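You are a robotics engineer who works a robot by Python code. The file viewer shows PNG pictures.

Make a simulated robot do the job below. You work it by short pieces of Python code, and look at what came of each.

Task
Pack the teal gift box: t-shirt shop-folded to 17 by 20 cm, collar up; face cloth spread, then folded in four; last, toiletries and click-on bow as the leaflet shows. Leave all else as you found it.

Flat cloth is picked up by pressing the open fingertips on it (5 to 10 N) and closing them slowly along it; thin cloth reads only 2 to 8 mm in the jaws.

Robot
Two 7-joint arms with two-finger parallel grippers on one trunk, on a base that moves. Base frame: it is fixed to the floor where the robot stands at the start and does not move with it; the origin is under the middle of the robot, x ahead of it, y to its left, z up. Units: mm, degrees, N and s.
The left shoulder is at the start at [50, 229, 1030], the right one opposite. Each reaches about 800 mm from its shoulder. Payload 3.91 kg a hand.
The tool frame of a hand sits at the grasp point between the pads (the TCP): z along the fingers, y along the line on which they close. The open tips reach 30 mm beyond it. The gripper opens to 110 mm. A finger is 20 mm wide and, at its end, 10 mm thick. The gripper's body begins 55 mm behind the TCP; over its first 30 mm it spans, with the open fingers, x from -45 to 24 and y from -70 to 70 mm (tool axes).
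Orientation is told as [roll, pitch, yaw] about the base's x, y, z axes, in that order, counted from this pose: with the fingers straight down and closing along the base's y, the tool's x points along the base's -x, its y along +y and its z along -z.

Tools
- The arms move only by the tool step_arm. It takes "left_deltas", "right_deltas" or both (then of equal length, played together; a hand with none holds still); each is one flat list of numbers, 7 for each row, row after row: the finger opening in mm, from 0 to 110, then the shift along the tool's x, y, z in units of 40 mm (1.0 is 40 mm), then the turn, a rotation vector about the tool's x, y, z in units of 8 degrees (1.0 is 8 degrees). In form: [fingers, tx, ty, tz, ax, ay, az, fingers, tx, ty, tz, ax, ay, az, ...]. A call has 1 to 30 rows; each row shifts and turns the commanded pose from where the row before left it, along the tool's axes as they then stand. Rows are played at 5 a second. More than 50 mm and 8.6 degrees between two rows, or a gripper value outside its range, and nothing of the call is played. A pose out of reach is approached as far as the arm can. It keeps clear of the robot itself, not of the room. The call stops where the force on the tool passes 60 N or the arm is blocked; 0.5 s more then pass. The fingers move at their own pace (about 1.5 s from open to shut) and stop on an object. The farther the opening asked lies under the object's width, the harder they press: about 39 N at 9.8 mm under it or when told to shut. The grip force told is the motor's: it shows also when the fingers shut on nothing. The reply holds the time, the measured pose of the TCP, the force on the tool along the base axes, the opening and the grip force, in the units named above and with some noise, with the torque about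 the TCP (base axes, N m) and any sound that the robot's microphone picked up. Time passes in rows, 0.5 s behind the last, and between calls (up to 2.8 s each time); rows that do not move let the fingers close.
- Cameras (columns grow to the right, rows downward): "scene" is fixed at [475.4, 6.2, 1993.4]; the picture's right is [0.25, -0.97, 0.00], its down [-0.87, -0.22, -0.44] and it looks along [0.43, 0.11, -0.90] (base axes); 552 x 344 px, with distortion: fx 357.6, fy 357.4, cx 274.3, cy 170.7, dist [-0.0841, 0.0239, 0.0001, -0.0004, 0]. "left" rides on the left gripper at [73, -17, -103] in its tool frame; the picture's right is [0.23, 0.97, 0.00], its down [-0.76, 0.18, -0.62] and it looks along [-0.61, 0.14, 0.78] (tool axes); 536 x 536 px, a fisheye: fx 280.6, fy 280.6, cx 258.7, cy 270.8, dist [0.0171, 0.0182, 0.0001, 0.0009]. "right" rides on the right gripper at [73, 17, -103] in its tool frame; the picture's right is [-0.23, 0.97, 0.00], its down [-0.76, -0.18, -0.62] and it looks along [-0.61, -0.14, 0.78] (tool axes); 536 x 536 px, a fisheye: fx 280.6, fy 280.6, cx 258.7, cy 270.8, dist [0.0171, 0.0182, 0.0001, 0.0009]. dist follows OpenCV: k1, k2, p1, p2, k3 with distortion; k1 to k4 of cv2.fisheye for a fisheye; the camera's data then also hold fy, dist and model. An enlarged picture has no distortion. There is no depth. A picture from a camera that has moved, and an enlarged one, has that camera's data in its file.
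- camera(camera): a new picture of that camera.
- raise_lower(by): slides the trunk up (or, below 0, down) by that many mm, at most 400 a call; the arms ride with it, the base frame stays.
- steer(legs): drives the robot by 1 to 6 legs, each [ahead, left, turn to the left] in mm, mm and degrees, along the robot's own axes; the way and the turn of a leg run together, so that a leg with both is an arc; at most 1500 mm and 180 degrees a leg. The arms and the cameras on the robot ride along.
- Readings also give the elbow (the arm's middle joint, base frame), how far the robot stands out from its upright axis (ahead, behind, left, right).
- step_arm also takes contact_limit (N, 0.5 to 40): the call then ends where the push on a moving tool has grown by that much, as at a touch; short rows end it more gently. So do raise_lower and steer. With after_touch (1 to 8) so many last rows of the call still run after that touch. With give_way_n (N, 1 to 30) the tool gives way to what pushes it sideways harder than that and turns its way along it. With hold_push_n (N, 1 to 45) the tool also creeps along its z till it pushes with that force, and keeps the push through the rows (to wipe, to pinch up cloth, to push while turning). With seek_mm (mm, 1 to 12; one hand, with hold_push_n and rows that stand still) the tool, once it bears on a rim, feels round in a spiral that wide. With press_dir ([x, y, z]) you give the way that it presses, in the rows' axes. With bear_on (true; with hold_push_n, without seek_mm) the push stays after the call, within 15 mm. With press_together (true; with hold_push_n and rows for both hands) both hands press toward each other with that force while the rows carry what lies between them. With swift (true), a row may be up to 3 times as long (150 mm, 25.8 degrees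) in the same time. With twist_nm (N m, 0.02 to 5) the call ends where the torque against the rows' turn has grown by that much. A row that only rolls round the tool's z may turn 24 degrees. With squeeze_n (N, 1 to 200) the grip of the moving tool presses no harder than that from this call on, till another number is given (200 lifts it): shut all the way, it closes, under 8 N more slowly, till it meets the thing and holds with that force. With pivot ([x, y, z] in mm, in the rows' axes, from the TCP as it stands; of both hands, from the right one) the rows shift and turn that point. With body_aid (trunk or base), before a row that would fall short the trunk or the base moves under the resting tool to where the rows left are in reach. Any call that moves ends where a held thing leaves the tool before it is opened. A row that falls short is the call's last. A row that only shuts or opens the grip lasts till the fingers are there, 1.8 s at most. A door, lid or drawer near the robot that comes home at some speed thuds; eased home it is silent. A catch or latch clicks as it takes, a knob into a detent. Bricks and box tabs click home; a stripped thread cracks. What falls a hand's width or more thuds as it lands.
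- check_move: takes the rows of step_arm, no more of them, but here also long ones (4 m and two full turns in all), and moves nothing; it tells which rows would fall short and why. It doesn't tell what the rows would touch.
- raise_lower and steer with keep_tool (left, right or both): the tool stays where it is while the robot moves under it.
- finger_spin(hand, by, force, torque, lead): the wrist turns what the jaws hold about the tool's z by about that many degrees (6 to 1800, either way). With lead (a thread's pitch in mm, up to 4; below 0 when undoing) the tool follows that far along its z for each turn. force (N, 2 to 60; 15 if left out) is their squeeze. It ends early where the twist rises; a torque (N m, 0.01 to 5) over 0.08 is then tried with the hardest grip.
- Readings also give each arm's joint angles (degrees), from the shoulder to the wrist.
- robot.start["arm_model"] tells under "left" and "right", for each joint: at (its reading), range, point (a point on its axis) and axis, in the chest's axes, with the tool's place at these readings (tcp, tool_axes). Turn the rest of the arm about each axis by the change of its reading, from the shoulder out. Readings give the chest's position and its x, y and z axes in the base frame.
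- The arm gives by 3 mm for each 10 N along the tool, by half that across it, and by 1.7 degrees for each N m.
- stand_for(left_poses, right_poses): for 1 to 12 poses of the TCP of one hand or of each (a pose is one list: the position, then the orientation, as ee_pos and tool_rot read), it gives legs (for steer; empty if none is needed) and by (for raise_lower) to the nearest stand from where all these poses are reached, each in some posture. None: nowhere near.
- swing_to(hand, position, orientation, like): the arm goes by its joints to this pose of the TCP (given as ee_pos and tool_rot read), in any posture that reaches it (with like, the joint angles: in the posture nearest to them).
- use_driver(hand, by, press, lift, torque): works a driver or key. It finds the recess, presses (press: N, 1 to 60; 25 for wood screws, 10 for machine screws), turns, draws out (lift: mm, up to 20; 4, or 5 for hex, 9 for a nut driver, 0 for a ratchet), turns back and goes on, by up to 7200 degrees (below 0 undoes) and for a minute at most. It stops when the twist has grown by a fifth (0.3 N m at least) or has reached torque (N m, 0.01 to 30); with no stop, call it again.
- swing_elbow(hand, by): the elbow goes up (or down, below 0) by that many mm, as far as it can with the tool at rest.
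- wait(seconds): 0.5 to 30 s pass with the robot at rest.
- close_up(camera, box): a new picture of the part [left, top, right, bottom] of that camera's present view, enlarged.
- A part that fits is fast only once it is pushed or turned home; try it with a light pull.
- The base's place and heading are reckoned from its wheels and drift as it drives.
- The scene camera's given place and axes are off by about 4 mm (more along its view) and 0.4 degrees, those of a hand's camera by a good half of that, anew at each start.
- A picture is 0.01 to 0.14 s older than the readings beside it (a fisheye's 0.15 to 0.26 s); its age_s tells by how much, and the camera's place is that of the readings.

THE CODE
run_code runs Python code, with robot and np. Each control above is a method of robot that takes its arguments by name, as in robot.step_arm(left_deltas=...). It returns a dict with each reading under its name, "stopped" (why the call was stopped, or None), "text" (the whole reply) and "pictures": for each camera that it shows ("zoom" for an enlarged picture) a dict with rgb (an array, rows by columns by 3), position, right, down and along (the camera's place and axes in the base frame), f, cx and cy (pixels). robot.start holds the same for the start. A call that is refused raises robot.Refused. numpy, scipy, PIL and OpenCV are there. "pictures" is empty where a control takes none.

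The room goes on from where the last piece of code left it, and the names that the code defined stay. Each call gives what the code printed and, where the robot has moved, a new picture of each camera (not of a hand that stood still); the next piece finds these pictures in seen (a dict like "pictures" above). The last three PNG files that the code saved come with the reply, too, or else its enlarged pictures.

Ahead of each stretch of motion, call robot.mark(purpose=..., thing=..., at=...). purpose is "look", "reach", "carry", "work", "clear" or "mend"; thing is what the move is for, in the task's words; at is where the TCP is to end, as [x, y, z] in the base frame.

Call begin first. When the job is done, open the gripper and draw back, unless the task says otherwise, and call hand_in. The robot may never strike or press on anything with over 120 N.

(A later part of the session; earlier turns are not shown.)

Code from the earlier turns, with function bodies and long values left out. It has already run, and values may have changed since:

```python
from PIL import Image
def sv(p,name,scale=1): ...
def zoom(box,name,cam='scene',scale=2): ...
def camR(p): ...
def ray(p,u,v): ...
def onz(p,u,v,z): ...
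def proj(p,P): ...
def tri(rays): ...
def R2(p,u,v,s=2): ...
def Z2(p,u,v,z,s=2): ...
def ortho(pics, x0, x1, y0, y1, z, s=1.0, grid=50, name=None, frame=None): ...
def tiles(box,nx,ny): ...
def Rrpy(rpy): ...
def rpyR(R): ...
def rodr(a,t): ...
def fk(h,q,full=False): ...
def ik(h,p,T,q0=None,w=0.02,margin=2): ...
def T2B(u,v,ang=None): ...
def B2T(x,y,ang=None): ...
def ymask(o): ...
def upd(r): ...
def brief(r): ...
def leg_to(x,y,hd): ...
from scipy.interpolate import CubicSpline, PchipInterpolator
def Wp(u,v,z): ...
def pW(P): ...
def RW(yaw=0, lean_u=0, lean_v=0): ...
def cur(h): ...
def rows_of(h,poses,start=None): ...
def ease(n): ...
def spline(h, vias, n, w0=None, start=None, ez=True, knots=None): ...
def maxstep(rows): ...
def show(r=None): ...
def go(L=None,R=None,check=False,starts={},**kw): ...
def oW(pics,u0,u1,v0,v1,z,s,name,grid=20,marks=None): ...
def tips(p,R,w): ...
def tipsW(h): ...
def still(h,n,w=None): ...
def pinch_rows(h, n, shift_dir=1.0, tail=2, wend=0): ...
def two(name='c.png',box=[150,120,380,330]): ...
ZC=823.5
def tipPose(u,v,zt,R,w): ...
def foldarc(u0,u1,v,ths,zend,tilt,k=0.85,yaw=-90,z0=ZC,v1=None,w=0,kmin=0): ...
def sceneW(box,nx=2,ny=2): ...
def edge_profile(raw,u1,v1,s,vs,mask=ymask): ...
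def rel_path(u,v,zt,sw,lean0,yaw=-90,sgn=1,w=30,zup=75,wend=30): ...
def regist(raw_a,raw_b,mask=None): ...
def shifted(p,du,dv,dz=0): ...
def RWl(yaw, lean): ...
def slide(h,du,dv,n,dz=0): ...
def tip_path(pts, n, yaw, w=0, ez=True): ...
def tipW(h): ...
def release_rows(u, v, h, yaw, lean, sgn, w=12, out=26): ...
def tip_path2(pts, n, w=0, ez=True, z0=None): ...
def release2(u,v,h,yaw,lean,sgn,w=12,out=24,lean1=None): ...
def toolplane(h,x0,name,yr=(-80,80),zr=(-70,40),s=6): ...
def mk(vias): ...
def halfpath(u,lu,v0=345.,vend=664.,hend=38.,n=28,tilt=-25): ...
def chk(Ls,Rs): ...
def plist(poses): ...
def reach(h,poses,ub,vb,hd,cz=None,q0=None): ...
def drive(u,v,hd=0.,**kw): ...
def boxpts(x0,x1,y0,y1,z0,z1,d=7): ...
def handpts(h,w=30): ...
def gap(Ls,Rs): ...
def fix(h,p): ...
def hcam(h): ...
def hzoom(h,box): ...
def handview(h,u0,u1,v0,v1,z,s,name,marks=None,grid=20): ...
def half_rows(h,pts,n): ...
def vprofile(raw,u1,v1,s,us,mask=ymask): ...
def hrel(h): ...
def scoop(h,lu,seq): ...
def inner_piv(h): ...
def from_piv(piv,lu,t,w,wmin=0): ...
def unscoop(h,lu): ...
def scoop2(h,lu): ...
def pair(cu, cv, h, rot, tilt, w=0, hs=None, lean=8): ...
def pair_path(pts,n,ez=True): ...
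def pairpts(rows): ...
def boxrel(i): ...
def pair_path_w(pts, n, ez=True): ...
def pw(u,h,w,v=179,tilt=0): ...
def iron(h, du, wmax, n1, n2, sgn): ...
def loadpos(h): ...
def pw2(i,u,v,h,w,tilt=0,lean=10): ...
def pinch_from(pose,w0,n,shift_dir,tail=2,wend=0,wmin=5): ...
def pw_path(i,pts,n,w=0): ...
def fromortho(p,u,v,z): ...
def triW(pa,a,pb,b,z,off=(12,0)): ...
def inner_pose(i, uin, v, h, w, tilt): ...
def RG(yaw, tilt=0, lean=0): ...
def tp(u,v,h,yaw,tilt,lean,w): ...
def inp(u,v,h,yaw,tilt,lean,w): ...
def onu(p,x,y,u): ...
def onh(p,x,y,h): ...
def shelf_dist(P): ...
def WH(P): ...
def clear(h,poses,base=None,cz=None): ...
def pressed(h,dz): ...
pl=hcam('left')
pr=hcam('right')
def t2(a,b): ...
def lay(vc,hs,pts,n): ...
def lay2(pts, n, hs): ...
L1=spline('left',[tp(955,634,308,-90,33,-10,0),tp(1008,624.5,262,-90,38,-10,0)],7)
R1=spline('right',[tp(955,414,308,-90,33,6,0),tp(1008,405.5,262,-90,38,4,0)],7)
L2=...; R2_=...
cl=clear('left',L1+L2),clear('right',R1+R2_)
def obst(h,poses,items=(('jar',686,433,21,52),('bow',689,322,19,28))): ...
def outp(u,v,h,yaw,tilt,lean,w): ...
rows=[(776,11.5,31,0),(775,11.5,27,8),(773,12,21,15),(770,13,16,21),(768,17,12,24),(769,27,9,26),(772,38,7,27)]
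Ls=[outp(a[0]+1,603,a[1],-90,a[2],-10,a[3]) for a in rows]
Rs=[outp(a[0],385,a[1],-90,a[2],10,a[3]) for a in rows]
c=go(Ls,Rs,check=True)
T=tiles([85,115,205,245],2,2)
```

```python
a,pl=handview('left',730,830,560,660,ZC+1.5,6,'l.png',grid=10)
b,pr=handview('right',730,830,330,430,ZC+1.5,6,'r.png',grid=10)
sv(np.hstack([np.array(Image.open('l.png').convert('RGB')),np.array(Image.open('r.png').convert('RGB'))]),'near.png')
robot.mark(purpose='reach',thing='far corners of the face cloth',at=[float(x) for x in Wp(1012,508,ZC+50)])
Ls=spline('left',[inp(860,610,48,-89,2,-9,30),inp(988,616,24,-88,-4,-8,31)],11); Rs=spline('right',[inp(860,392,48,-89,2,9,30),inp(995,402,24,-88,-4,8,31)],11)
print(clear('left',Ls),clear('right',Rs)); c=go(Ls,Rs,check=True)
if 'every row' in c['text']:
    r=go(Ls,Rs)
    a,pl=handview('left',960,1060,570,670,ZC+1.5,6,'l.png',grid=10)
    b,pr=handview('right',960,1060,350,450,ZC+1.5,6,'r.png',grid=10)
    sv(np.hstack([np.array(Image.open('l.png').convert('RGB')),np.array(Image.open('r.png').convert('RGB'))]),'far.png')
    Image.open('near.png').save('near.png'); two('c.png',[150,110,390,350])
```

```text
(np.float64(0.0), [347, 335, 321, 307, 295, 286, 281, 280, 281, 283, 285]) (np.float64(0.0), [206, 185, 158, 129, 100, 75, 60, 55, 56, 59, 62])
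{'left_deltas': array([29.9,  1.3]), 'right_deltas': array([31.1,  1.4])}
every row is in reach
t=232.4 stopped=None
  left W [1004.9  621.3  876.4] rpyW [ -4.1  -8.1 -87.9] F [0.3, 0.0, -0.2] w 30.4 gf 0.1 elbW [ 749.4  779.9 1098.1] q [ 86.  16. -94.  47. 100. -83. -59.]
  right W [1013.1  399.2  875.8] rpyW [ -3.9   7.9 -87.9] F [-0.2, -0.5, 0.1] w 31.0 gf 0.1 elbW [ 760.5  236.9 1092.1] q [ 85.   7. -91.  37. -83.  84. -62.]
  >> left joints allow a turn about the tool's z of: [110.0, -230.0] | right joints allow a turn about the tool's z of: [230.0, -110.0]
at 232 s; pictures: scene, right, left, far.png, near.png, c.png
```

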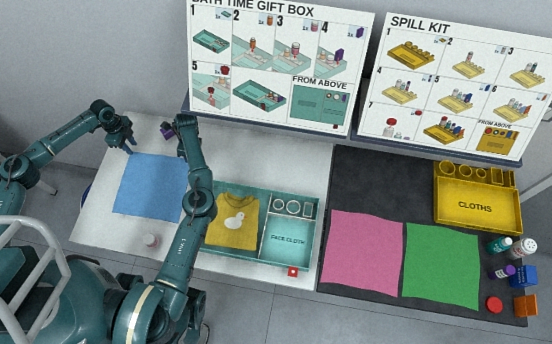

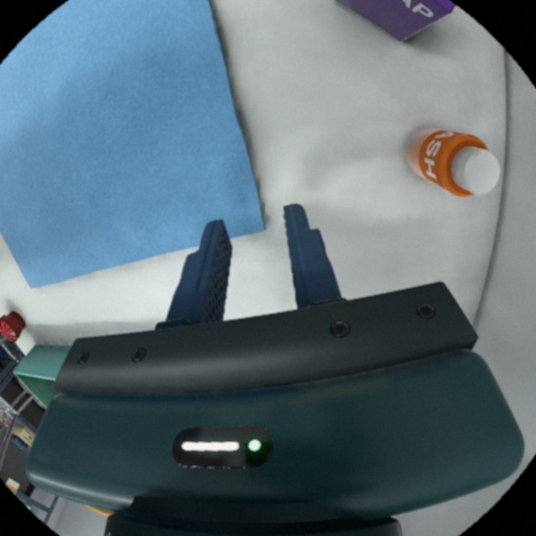

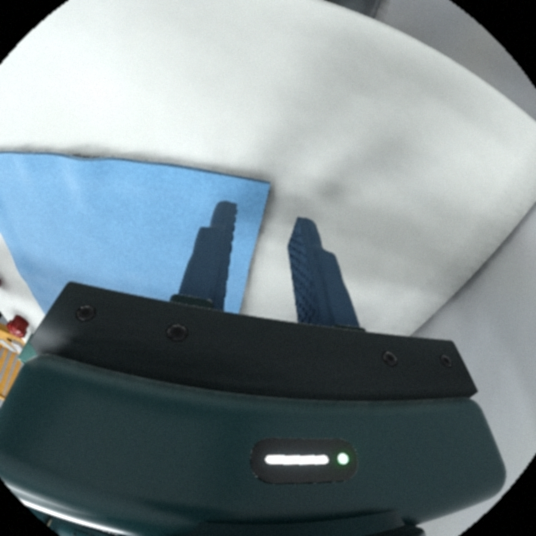

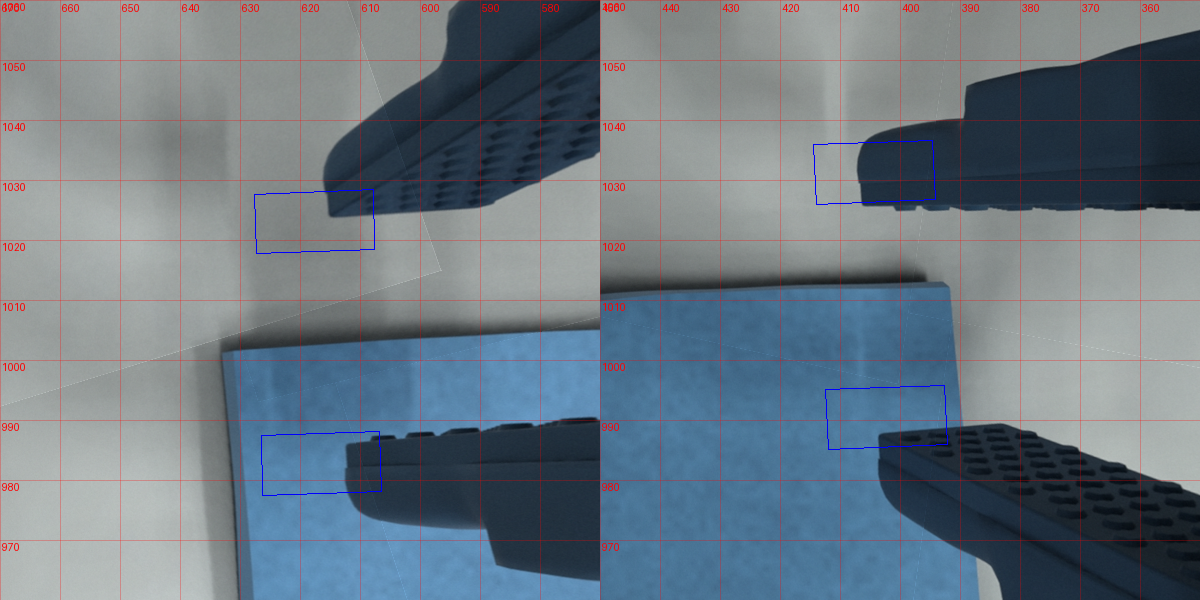

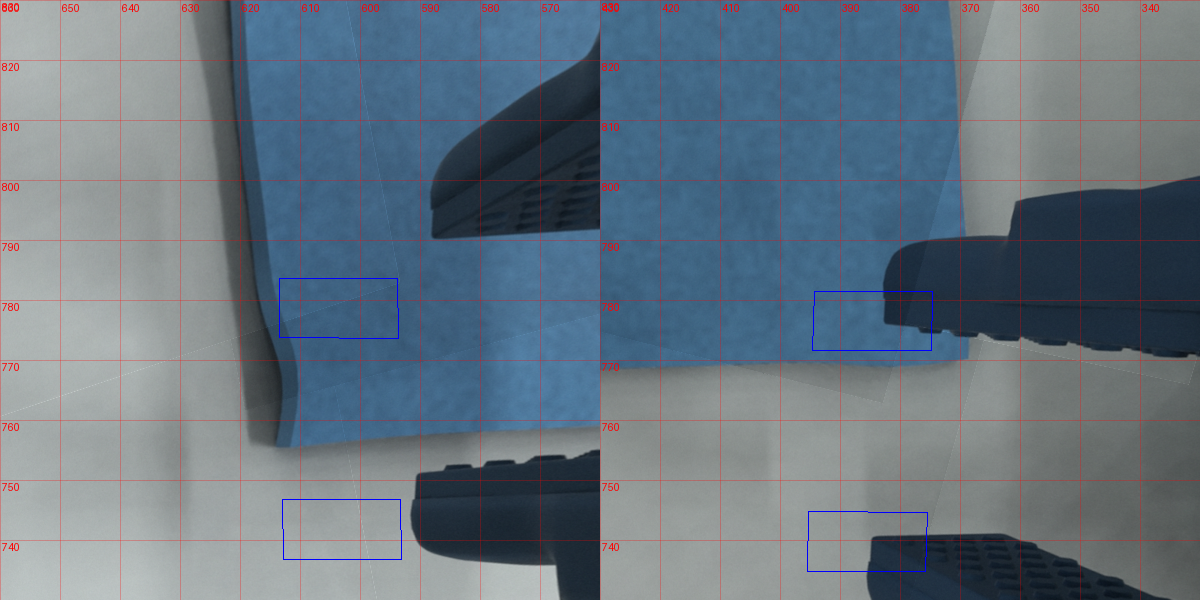

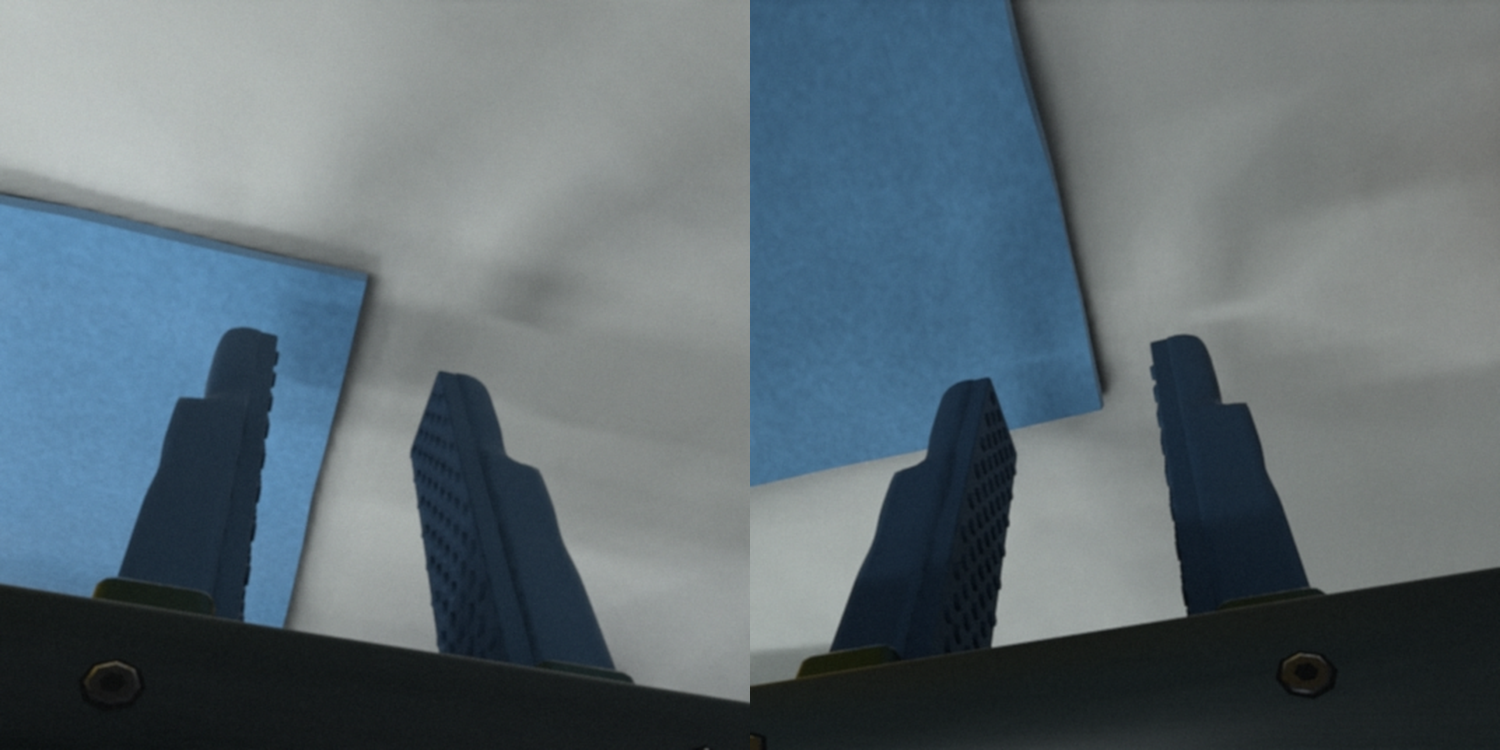

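```python
Ls=spline('left',[inp(985,614,4.5,-87,-3,-8,29)],4); Rs=spline('right',[inp(994,406,4,-88,-3,8,29)],4)
r=go(Ls,Rs)
r=go(still('left',5),still('right',5),hold_push_n=5)
print(tipW('left'),tipW('right'))
two('c.png',[190,140,350,300])
```

```text
t=233.5 stopped=None
  left W [1001.1  618.8  856.7] rpyW [ -3.   -7.9 -87. ] F [0.3, 0.0, -0.5] w 30.4 gf 0.0 elbW [ 747.3  785.9 1091.9] q [ 85.  18. -97.  50. 100. -79. -57.]
  right W [1010.8  402.7  856.8] rpyW [ -3.4   8.  -87.9] F [0.0, -0.3, 0.4] w 29.0 gf 0.0 elbW [ 759.6  236.9 1081.9] q [ 83.   7. -92.  38. -84.  82. -62.]
  >> left joints allow a turn about the tool's z of: [110.0, -230.0] | right joints allow a turn about the tool's z of: [230.0, -110.0]
t=234.8 stopped=None
  left W [1001.3  618.4  854.3] rpyW [ -3.  -8. -87.] F [0.5, 0.4, 5.4] w 30.4 gf 0.0 elbW [ 748.3  784.  1090.1] q [ 85.  17. -96.  49. 100. -79. -57.]
  right W [1010.3  403.3  853.4] rpyW [ -3.4   8.  -87.9] F [0.7, -0.4, 4.1] w 29.0 gf 0.0 elbW [ 759.8  237.9 1080.2] q [ 83.   6. -92.  37. -84.  82. -62.]
  >> left joints allow a turn about the tool's z of: [110.0, -230.0] | right joints allow a turn about the tool's z of: [230.0, -110.0]
[1000.   614.2    1.1] [1008.4  407.4    0.2]
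at 235 s; pictures: scene, right, left, c.png
```

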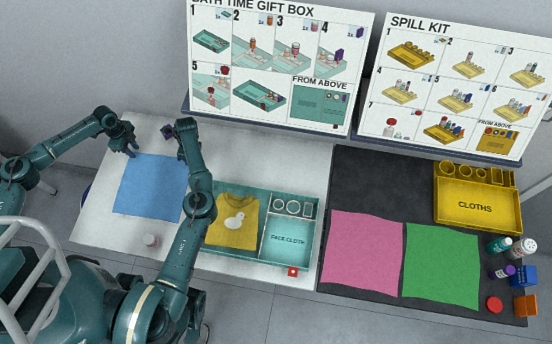

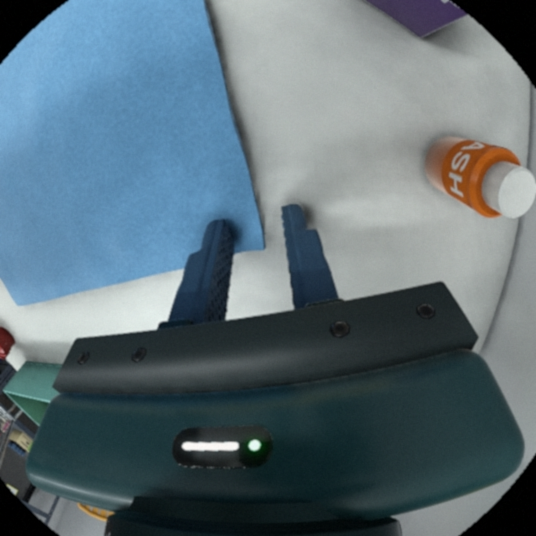

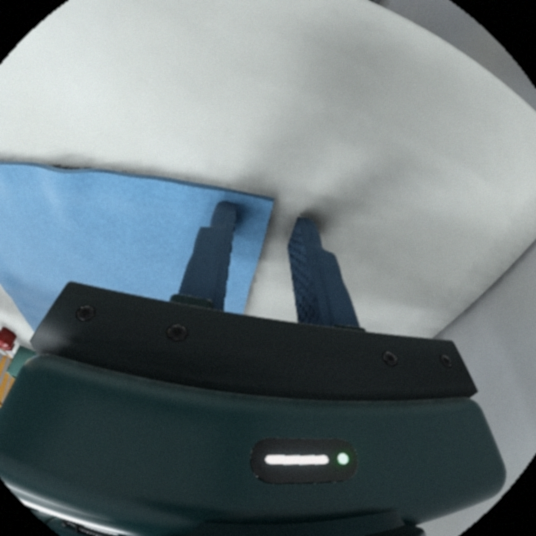

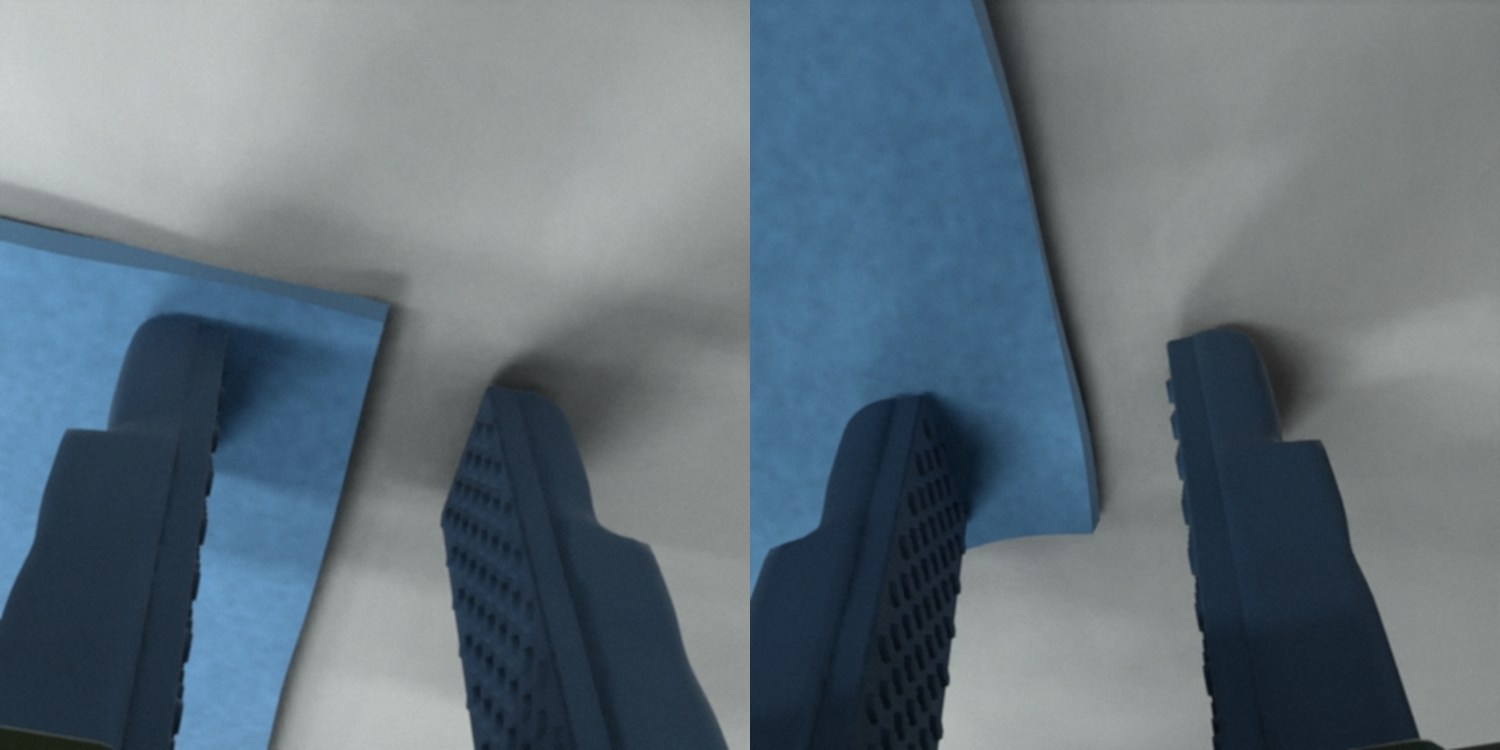

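```python
a=pressed('left',0); b=pressed('right',0.3)
Ls=pinch_from(a,30.4,7,-1,wmin=4); Rs=pinch_from(b,29,7,-1,wmin=4)
r=go(Ls,Rs)
print(tipW('left'),tipW('right'))
two('c.png',[190,140,350,300])
```

```text
t=237.0 stopped=stopped in row 6 (right hand): the held thing left the tool; the commanded pose is now the measured one
  left W [988.2 617.6 856.8] rpyW [ -2.8  -8.  -87.1] F [-0.1, 0.6, 1.4] w 5.3 gf 4.7 elbW [ 743.5  800.3 1092.9] q [ 85.  20. -96.  56.  99. -78. -53.]
  right W [997.7 403.4 855. ] rpyW [ -2.9   8.1 -88. ] F [0.2, -0.3, 1.6] w 4.3 gf 0.9 elbW [ 758.2  215.1 1082. ] q [ 83.  11. -92.  47. -84.  81. -57.]
  >> left joints allow a turn about the tool's z of: [110.0, -230.0] | right joints allow a turn about the tool's z of: [230.0, -110.0] | stopped in row 6 (right hand): the held thing left the tool; the commanded pose is now the measured one
[987.  613.4   3.6] [996.  407.6   1.8]
at 237 s; pictures: scene, right, left, c.png
```

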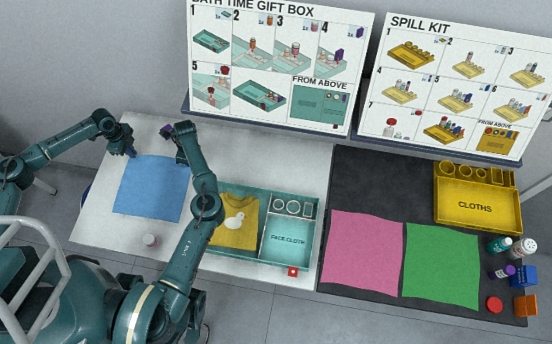

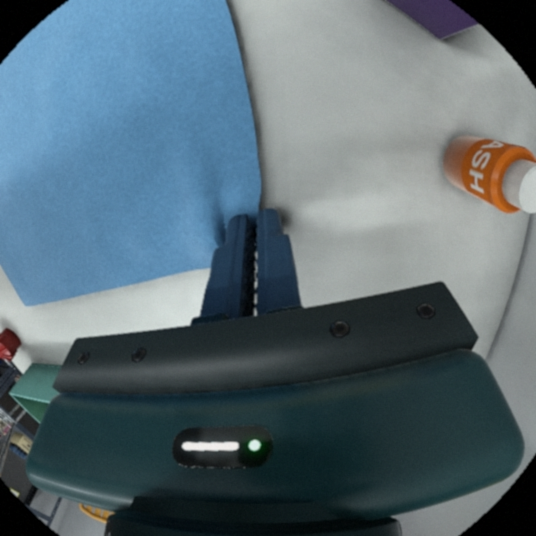

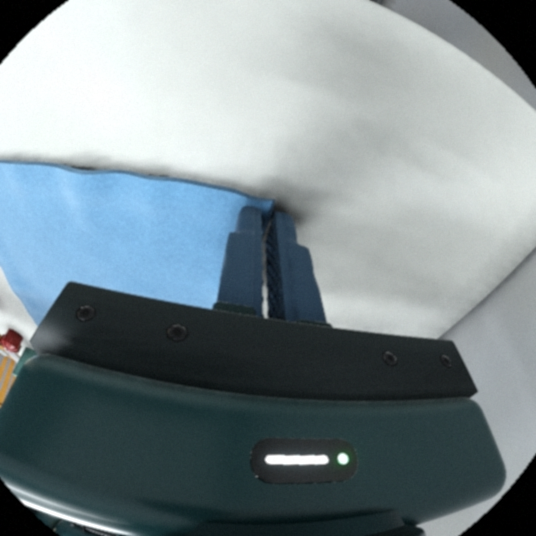

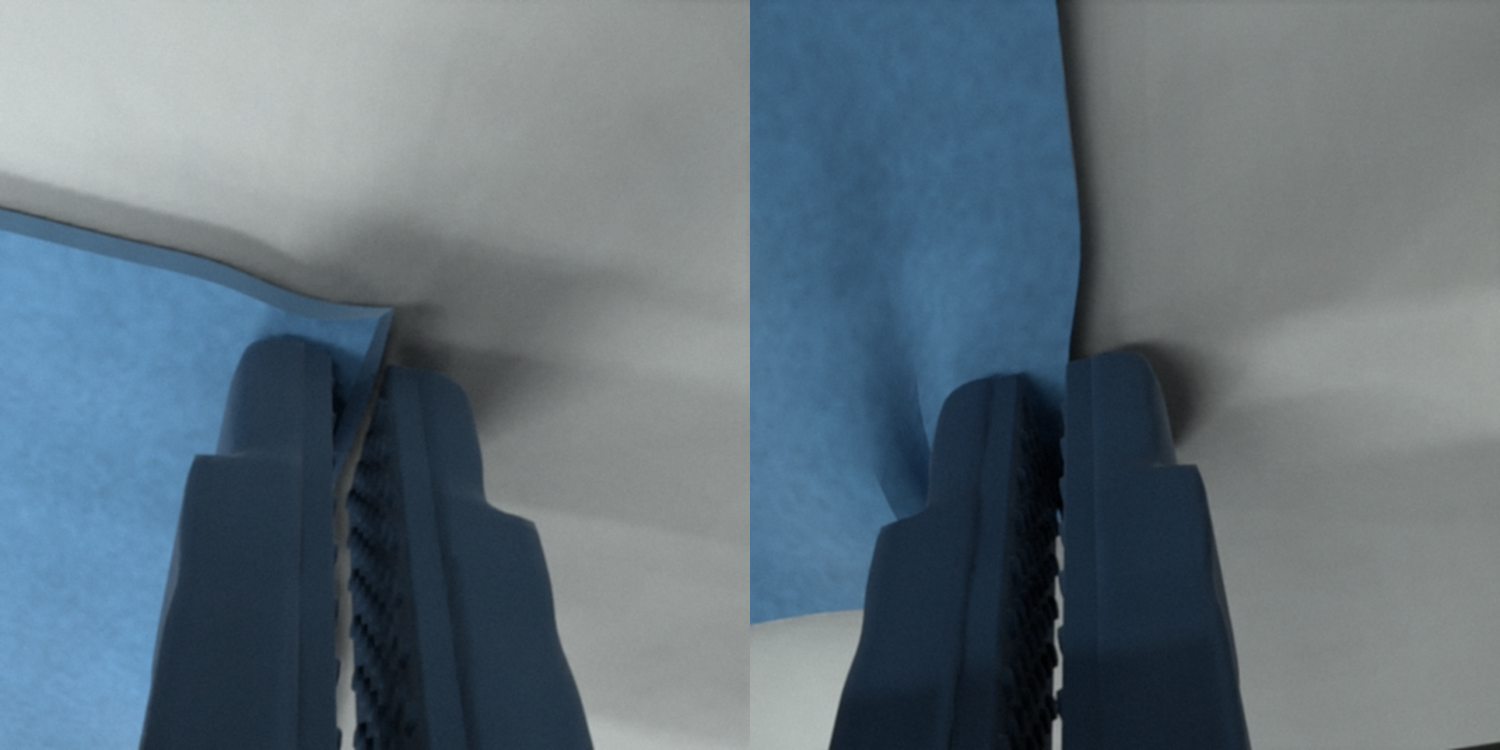

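```python
robot.mark(purpose='mend',thing='right far corner of the face cloth, missed in the pinch',at=[float(x) for x in Wp(1005,403,ZC+42)])
p,R=cur('left'); Ls=[(p-R[:,1]*1.0-[0,0,0.6],R,0)]*5
Rs=spline('right',[inp(993.5,407.5,8,-88,-3,8,12),inp(987,407,13,-88,-2,8,36)],5,w0=4.3)
r=go(Ls,Rs)
print(tipW('left'),tipW('right'))
b,pr=handview('right',950,1050,350,470,ZC+1.5,7,'r.png',grid=10)
two('c.png',[190,140,350,300])
```

```text
t=238.3 stopped=None
  left W [987.7 617.4 856.3] rpyW [ -2.7  -8.  -87.1] F [0.7, 0.8, 3.7] w 5.6 gf 4.6 elbW [ 743.5  801.3 1092. ] q [ 85.  20. -96.  56.  99. -78. -53.]
  right W [1006.2  403.1  864.4] rpyW [ -2.1   8.3 -88. ] F [-0.5, -0.5, -0.2] w 36.0 gf 0.0 elbW [ 758.6  221.1 1086.2] q [ 84.  10. -92.  44. -84.  81. -58.]
  >> left joints allow a turn about the tool's z of: [120.0, -230.0] | right joints allow a turn about the tool's z of: [230.0, -110.0]
[986.5 613.1   3.1] [1004.9  407.3   11.2]
at 238 s; pictures: scene, right, r.png, c.png
```

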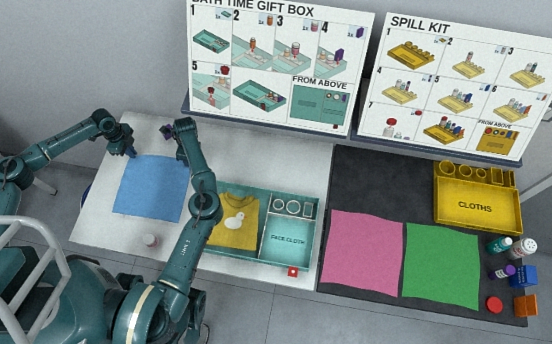

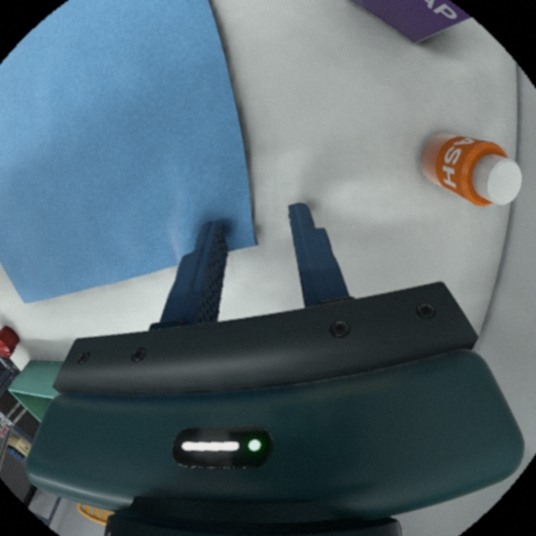

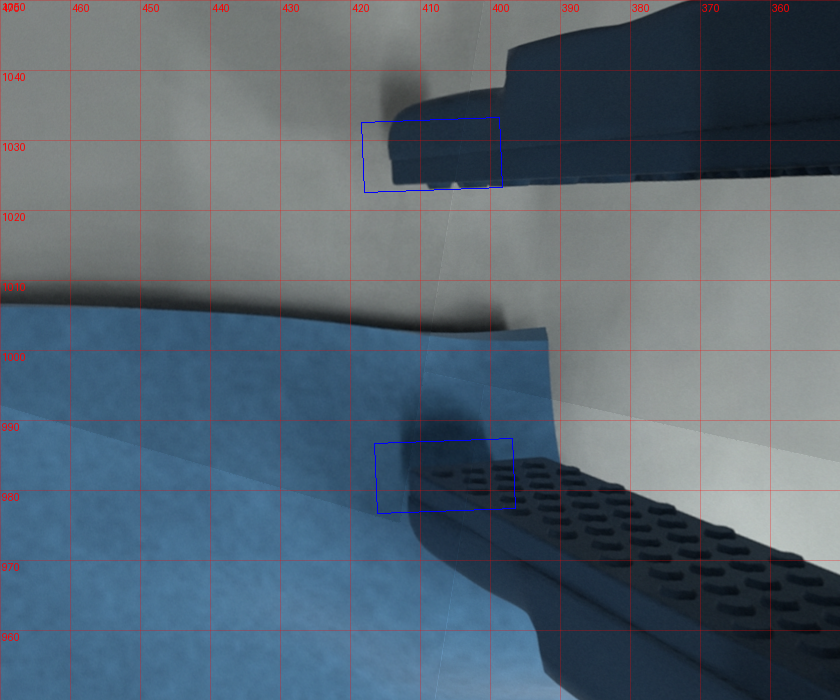

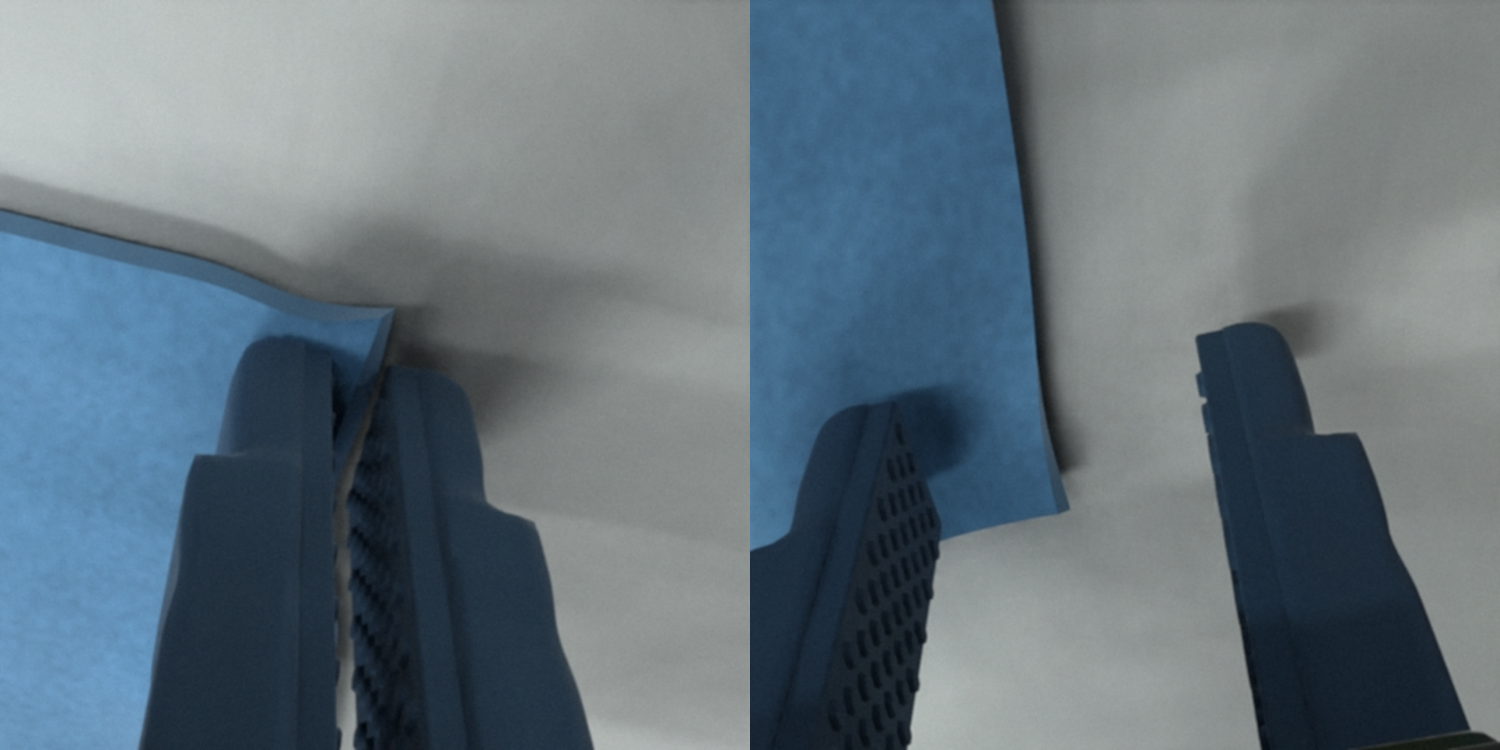

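```python
print(r['text'])
Rs=spline('right',[inp(980,407,8,-88.5,-2,8,34),inp(978,407,2.5,-88.5,-2,8,33)],5,w0=36)
r=go(still('left',5,0),Rs)
print(tipW('left'),tipW('right'))
two('c.png',[190,140,350,300])
```

```text
time_s: 238.3
left_ee_pos: [946.4, 679.0, 856.3]
left_tool_rot: [-2.7, -8.0, -83.4]
left_ft_force: [0.7, 0.8, 3.7]
left_moment: [-0.04, -0.02, 0.0]
left_gripper_width: 5.6
left_finger_force: 4.6
left_joint angles: [85.0, 20.4, -96.4, 56.3, 98.8, -77.9, -53.1]
left_elbow: [691.0, 847.0, 1092.0]
right_ee_pos: [978.5, 466.3, 864.4]
right_tool_rot: [-2.1, 8.3, -84.3]
right_ft_force: [-0.5, -0.5, -0.2]
right_moment: [0.08, -0.07, -0.01]
right_gripper_width: 36.0
right_finger_force: 0.0
right_joint angles: [83.7, 9.7, -91.7, 44.0, -84.1, 81.0, -58.3]
right_elbow: [743.0, 268.9, 1086.2]
left joints allow a turn about the tool's z of: [120.0, -230.0]
right joints allow a turn about the tool's z of: [230.0, -110.0]
trunk travel left (down, up): [-340.0, 163.0]
robot x, y, heading: [366.5, 500.7, 4.2]
stands out: [670.0, 300.0, 380.0, 330.0]
chest position: [368.2, 504.3, 1120.3]
chest axes: [[0.9974, 0.0714, 0.0003], [-0.0714, 0.9974, 0.0001], [-0.0003, -0.0001, 1.0]]
t=239.9 stopped=None
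  left W [987.7 617.4 856.3] rpyW [ -2.7  -8.1 -87. ] F [0.9, 0.7, 3.2] w 5.6 gf 5.0 elbW [ 743.5  801.3 1092. ] q [ 85.  20. -96.  56.  99. -78. -53.]
  right W [996.  403.2 855.5] rpyW [ -1.9   7.9 -88.5] F [0.3, -0.4, 0.9] w 34.0 gf 0.1 elbW [ 756.8  209.3 1081.8] q [ 83.  12. -92.  49. -85.  80. -55.]
  >> left joints allow a turn about the tool's z of: [120.0, -230.0] | right joints allow a turn about the tool's z of: [230.0, -110.0]
[986.5 613.1   3.1] [994.9 407.3   2.3]
at 240 s; pictures: scene, right, c.png
```

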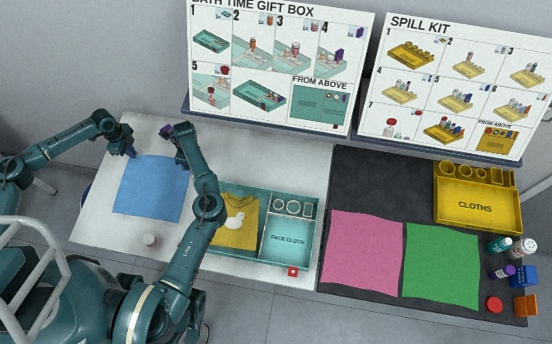

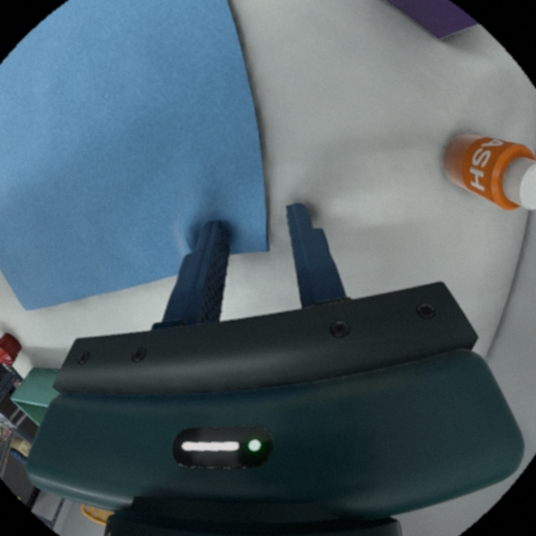

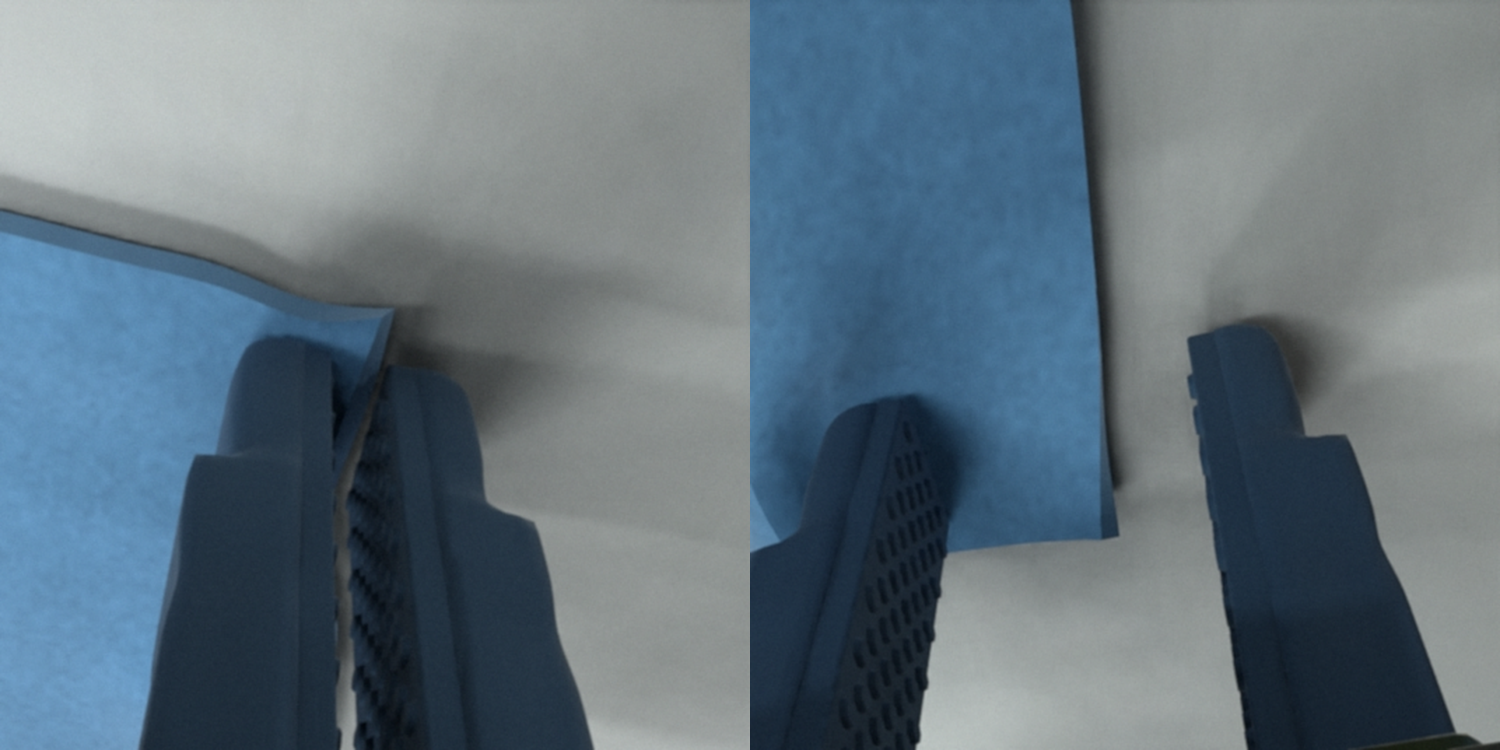

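```python
r=go(None,still('right',5,34),hold_push_n=8)
print(tipW('right'))
b=pressed('right',0); Rs=pinch_from(b,34,9,-1,wmin=4)
p,R=cur('left'); Ls=[(p,R,3.5)]*3+[(p-R[:,1]*1.0,R,0)]*(len(Rs)-3)
r=go(Ls,Rs)
print(tipW('left'),tipW('right'))
two('c.png',[190,140,350,300])
```

```text
t=241.0 stopped=None
  left W [987.3 617.3 855.9] rpyW [ -2.7  -8.1 -87. ] F [0.9, 0.6, 3.5] w 5.3 gf 4.9 elbW [ 743.5  801.3 1092. ] q [ 85.  20. -96.  56.  99. -78. -53.]
  right W [995.9 403.5 853.6] rpyW [ -2.1   7.9 -88.5] F [0.1, -0.4, 7.5] w 34.0 gf 0.6 elbW [ 757.   211.2 1081.1] q [ 83.  12. -92.  49. -85.  80. -55.]
  >> right joints allow a turn about the tool's z of: [230.0, -110.0]
[994.7 407.6   0.4]
t=242.3 stopped=stopped in row 3 (left hand): the held thing left the tool; the commanded pose is now the measured one
  left W [987.1 617.3 855.7] rpyW [ -2.6  -8.2 -87.1] F [0.4, 0.6, 2.3] w 4.0 gf 2.8 elbW [ 743.6  802.2 1092. ] q [ 85.  21. -96.  57.  99. -78. -53.]
  right W [991.1 404.7 854.7] rpyW [ -1.7   7.8 -88.4] F [0.5, -0.6, 1.6] w 23.1 gf 0.0 elbW [ 756.6  204.2 1082. ] q [ 83.  13. -93.  52. -86.  79. -53.]
  >> left joints allow a turn about the tool's z of: [120.0, -230.0] | right joints allow a turn about the tool's z of: [220.0, -110.0] | stopped in row 3 (left hand): the held thing left the tool; the commanded pose is now the measured one
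[986.  613.    2.5] [990.1 408.8   1.5]
at 242 s; pictures: scene, right, c.png
```

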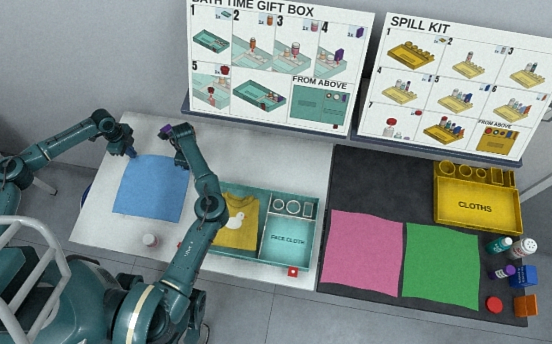

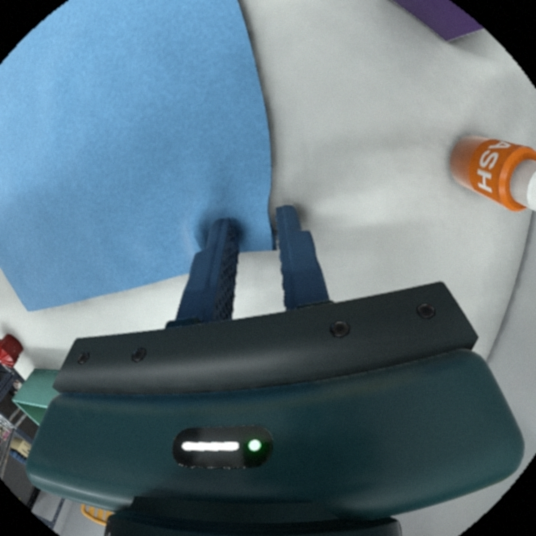

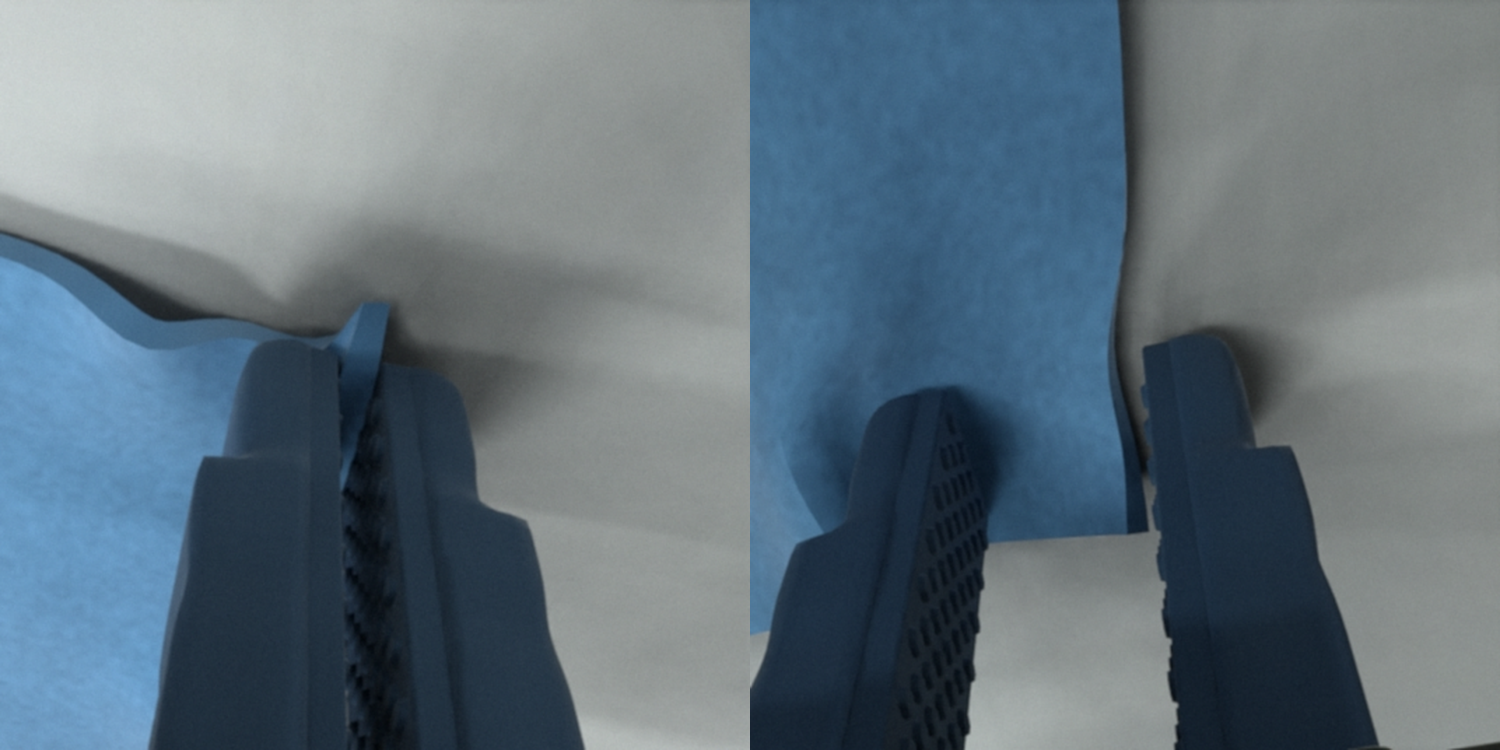

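```python
r=go(still('left',2,0),None)
r=go(None,still('right',4,23),hold_push_n=8)
b=pressed('right',0); Rs=pinch_from(b,23,5,-1,wmin=4)
r=go(None,Rs)
print(tipW('left'),tipW('right'))
two('c.png',[190,140,350,300])
```

```text
t=243.1 stopped=None
  left W [987.4 617.4 856.1] rpyW [ -2.6  -8.2 -87.1] F [0.3, 0.7, 2.7] w 2.3 gf 38.7 elbW [ 743.6  802.2 1092. ] q [ 85.  21. -96.  57.  99. -78. -53.]
  right W [991.2 404.6 854.7] rpyW [ -1.6   7.8 -88.3] F [0.2, -0.2, 1.5] w 23.1 gf 0.1 elbW [ 756.6  204.2 1082. ] q [ 83.  13. -93.  52. -86.  79. -53.]
  >> left joints allow a turn about the tool's z of: [120.0, -230.0]
t=244.2 stopped=None
  left W [987.2 617.4 856.2] rpyW [ -2.5  -8.2 -87.1] F [0.3, 0.6, 2.7] w 2.3 gf 39.0 elbW [ 743.6  802.2 1092. ] q [ 85.  21. -96.  57.  99. -78. -53.]
  right W [991.8 405.4 853.9] rpyW [ -1.6   7.8 -88.3] F [0.1, -0.7, 7.2] w 22.8 gf 0.0 elbW [ 756.6  206.5 1081.9] q [ 83.  12. -93.  51. -86.  79. -54.]
  >> right joints allow a turn about the tool's z of: [220.0, -110.0]
t=245.9 stopped=None
  left W [987.2 617.4 856.2] rpyW [ -2.5  -8.2 -87.1] F [0.4, 0.4, 2.4] w 2.3 gf 38.8 elbW [ 743.6  802.2 1092. ] q [ 85.  21. -96.  57.  99. -78. -53.]
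  right W [983.  404.8 854.5] rpyW [ -1.4   8.  -88.2] F [0.8, 0.0, 7.6] w 2.3 gf 38.8 elbW [ 755.   194.2 1081.9] q [ 83.  15. -93.  56. -86.  78. -51.]
  >> right joints allow a turn about the tool's z of: [220.0, -120.0]
[986.1 613.1   3. ] [982.1 409.    1.3]
at 246 s; pictures: scene, right, c.png
```

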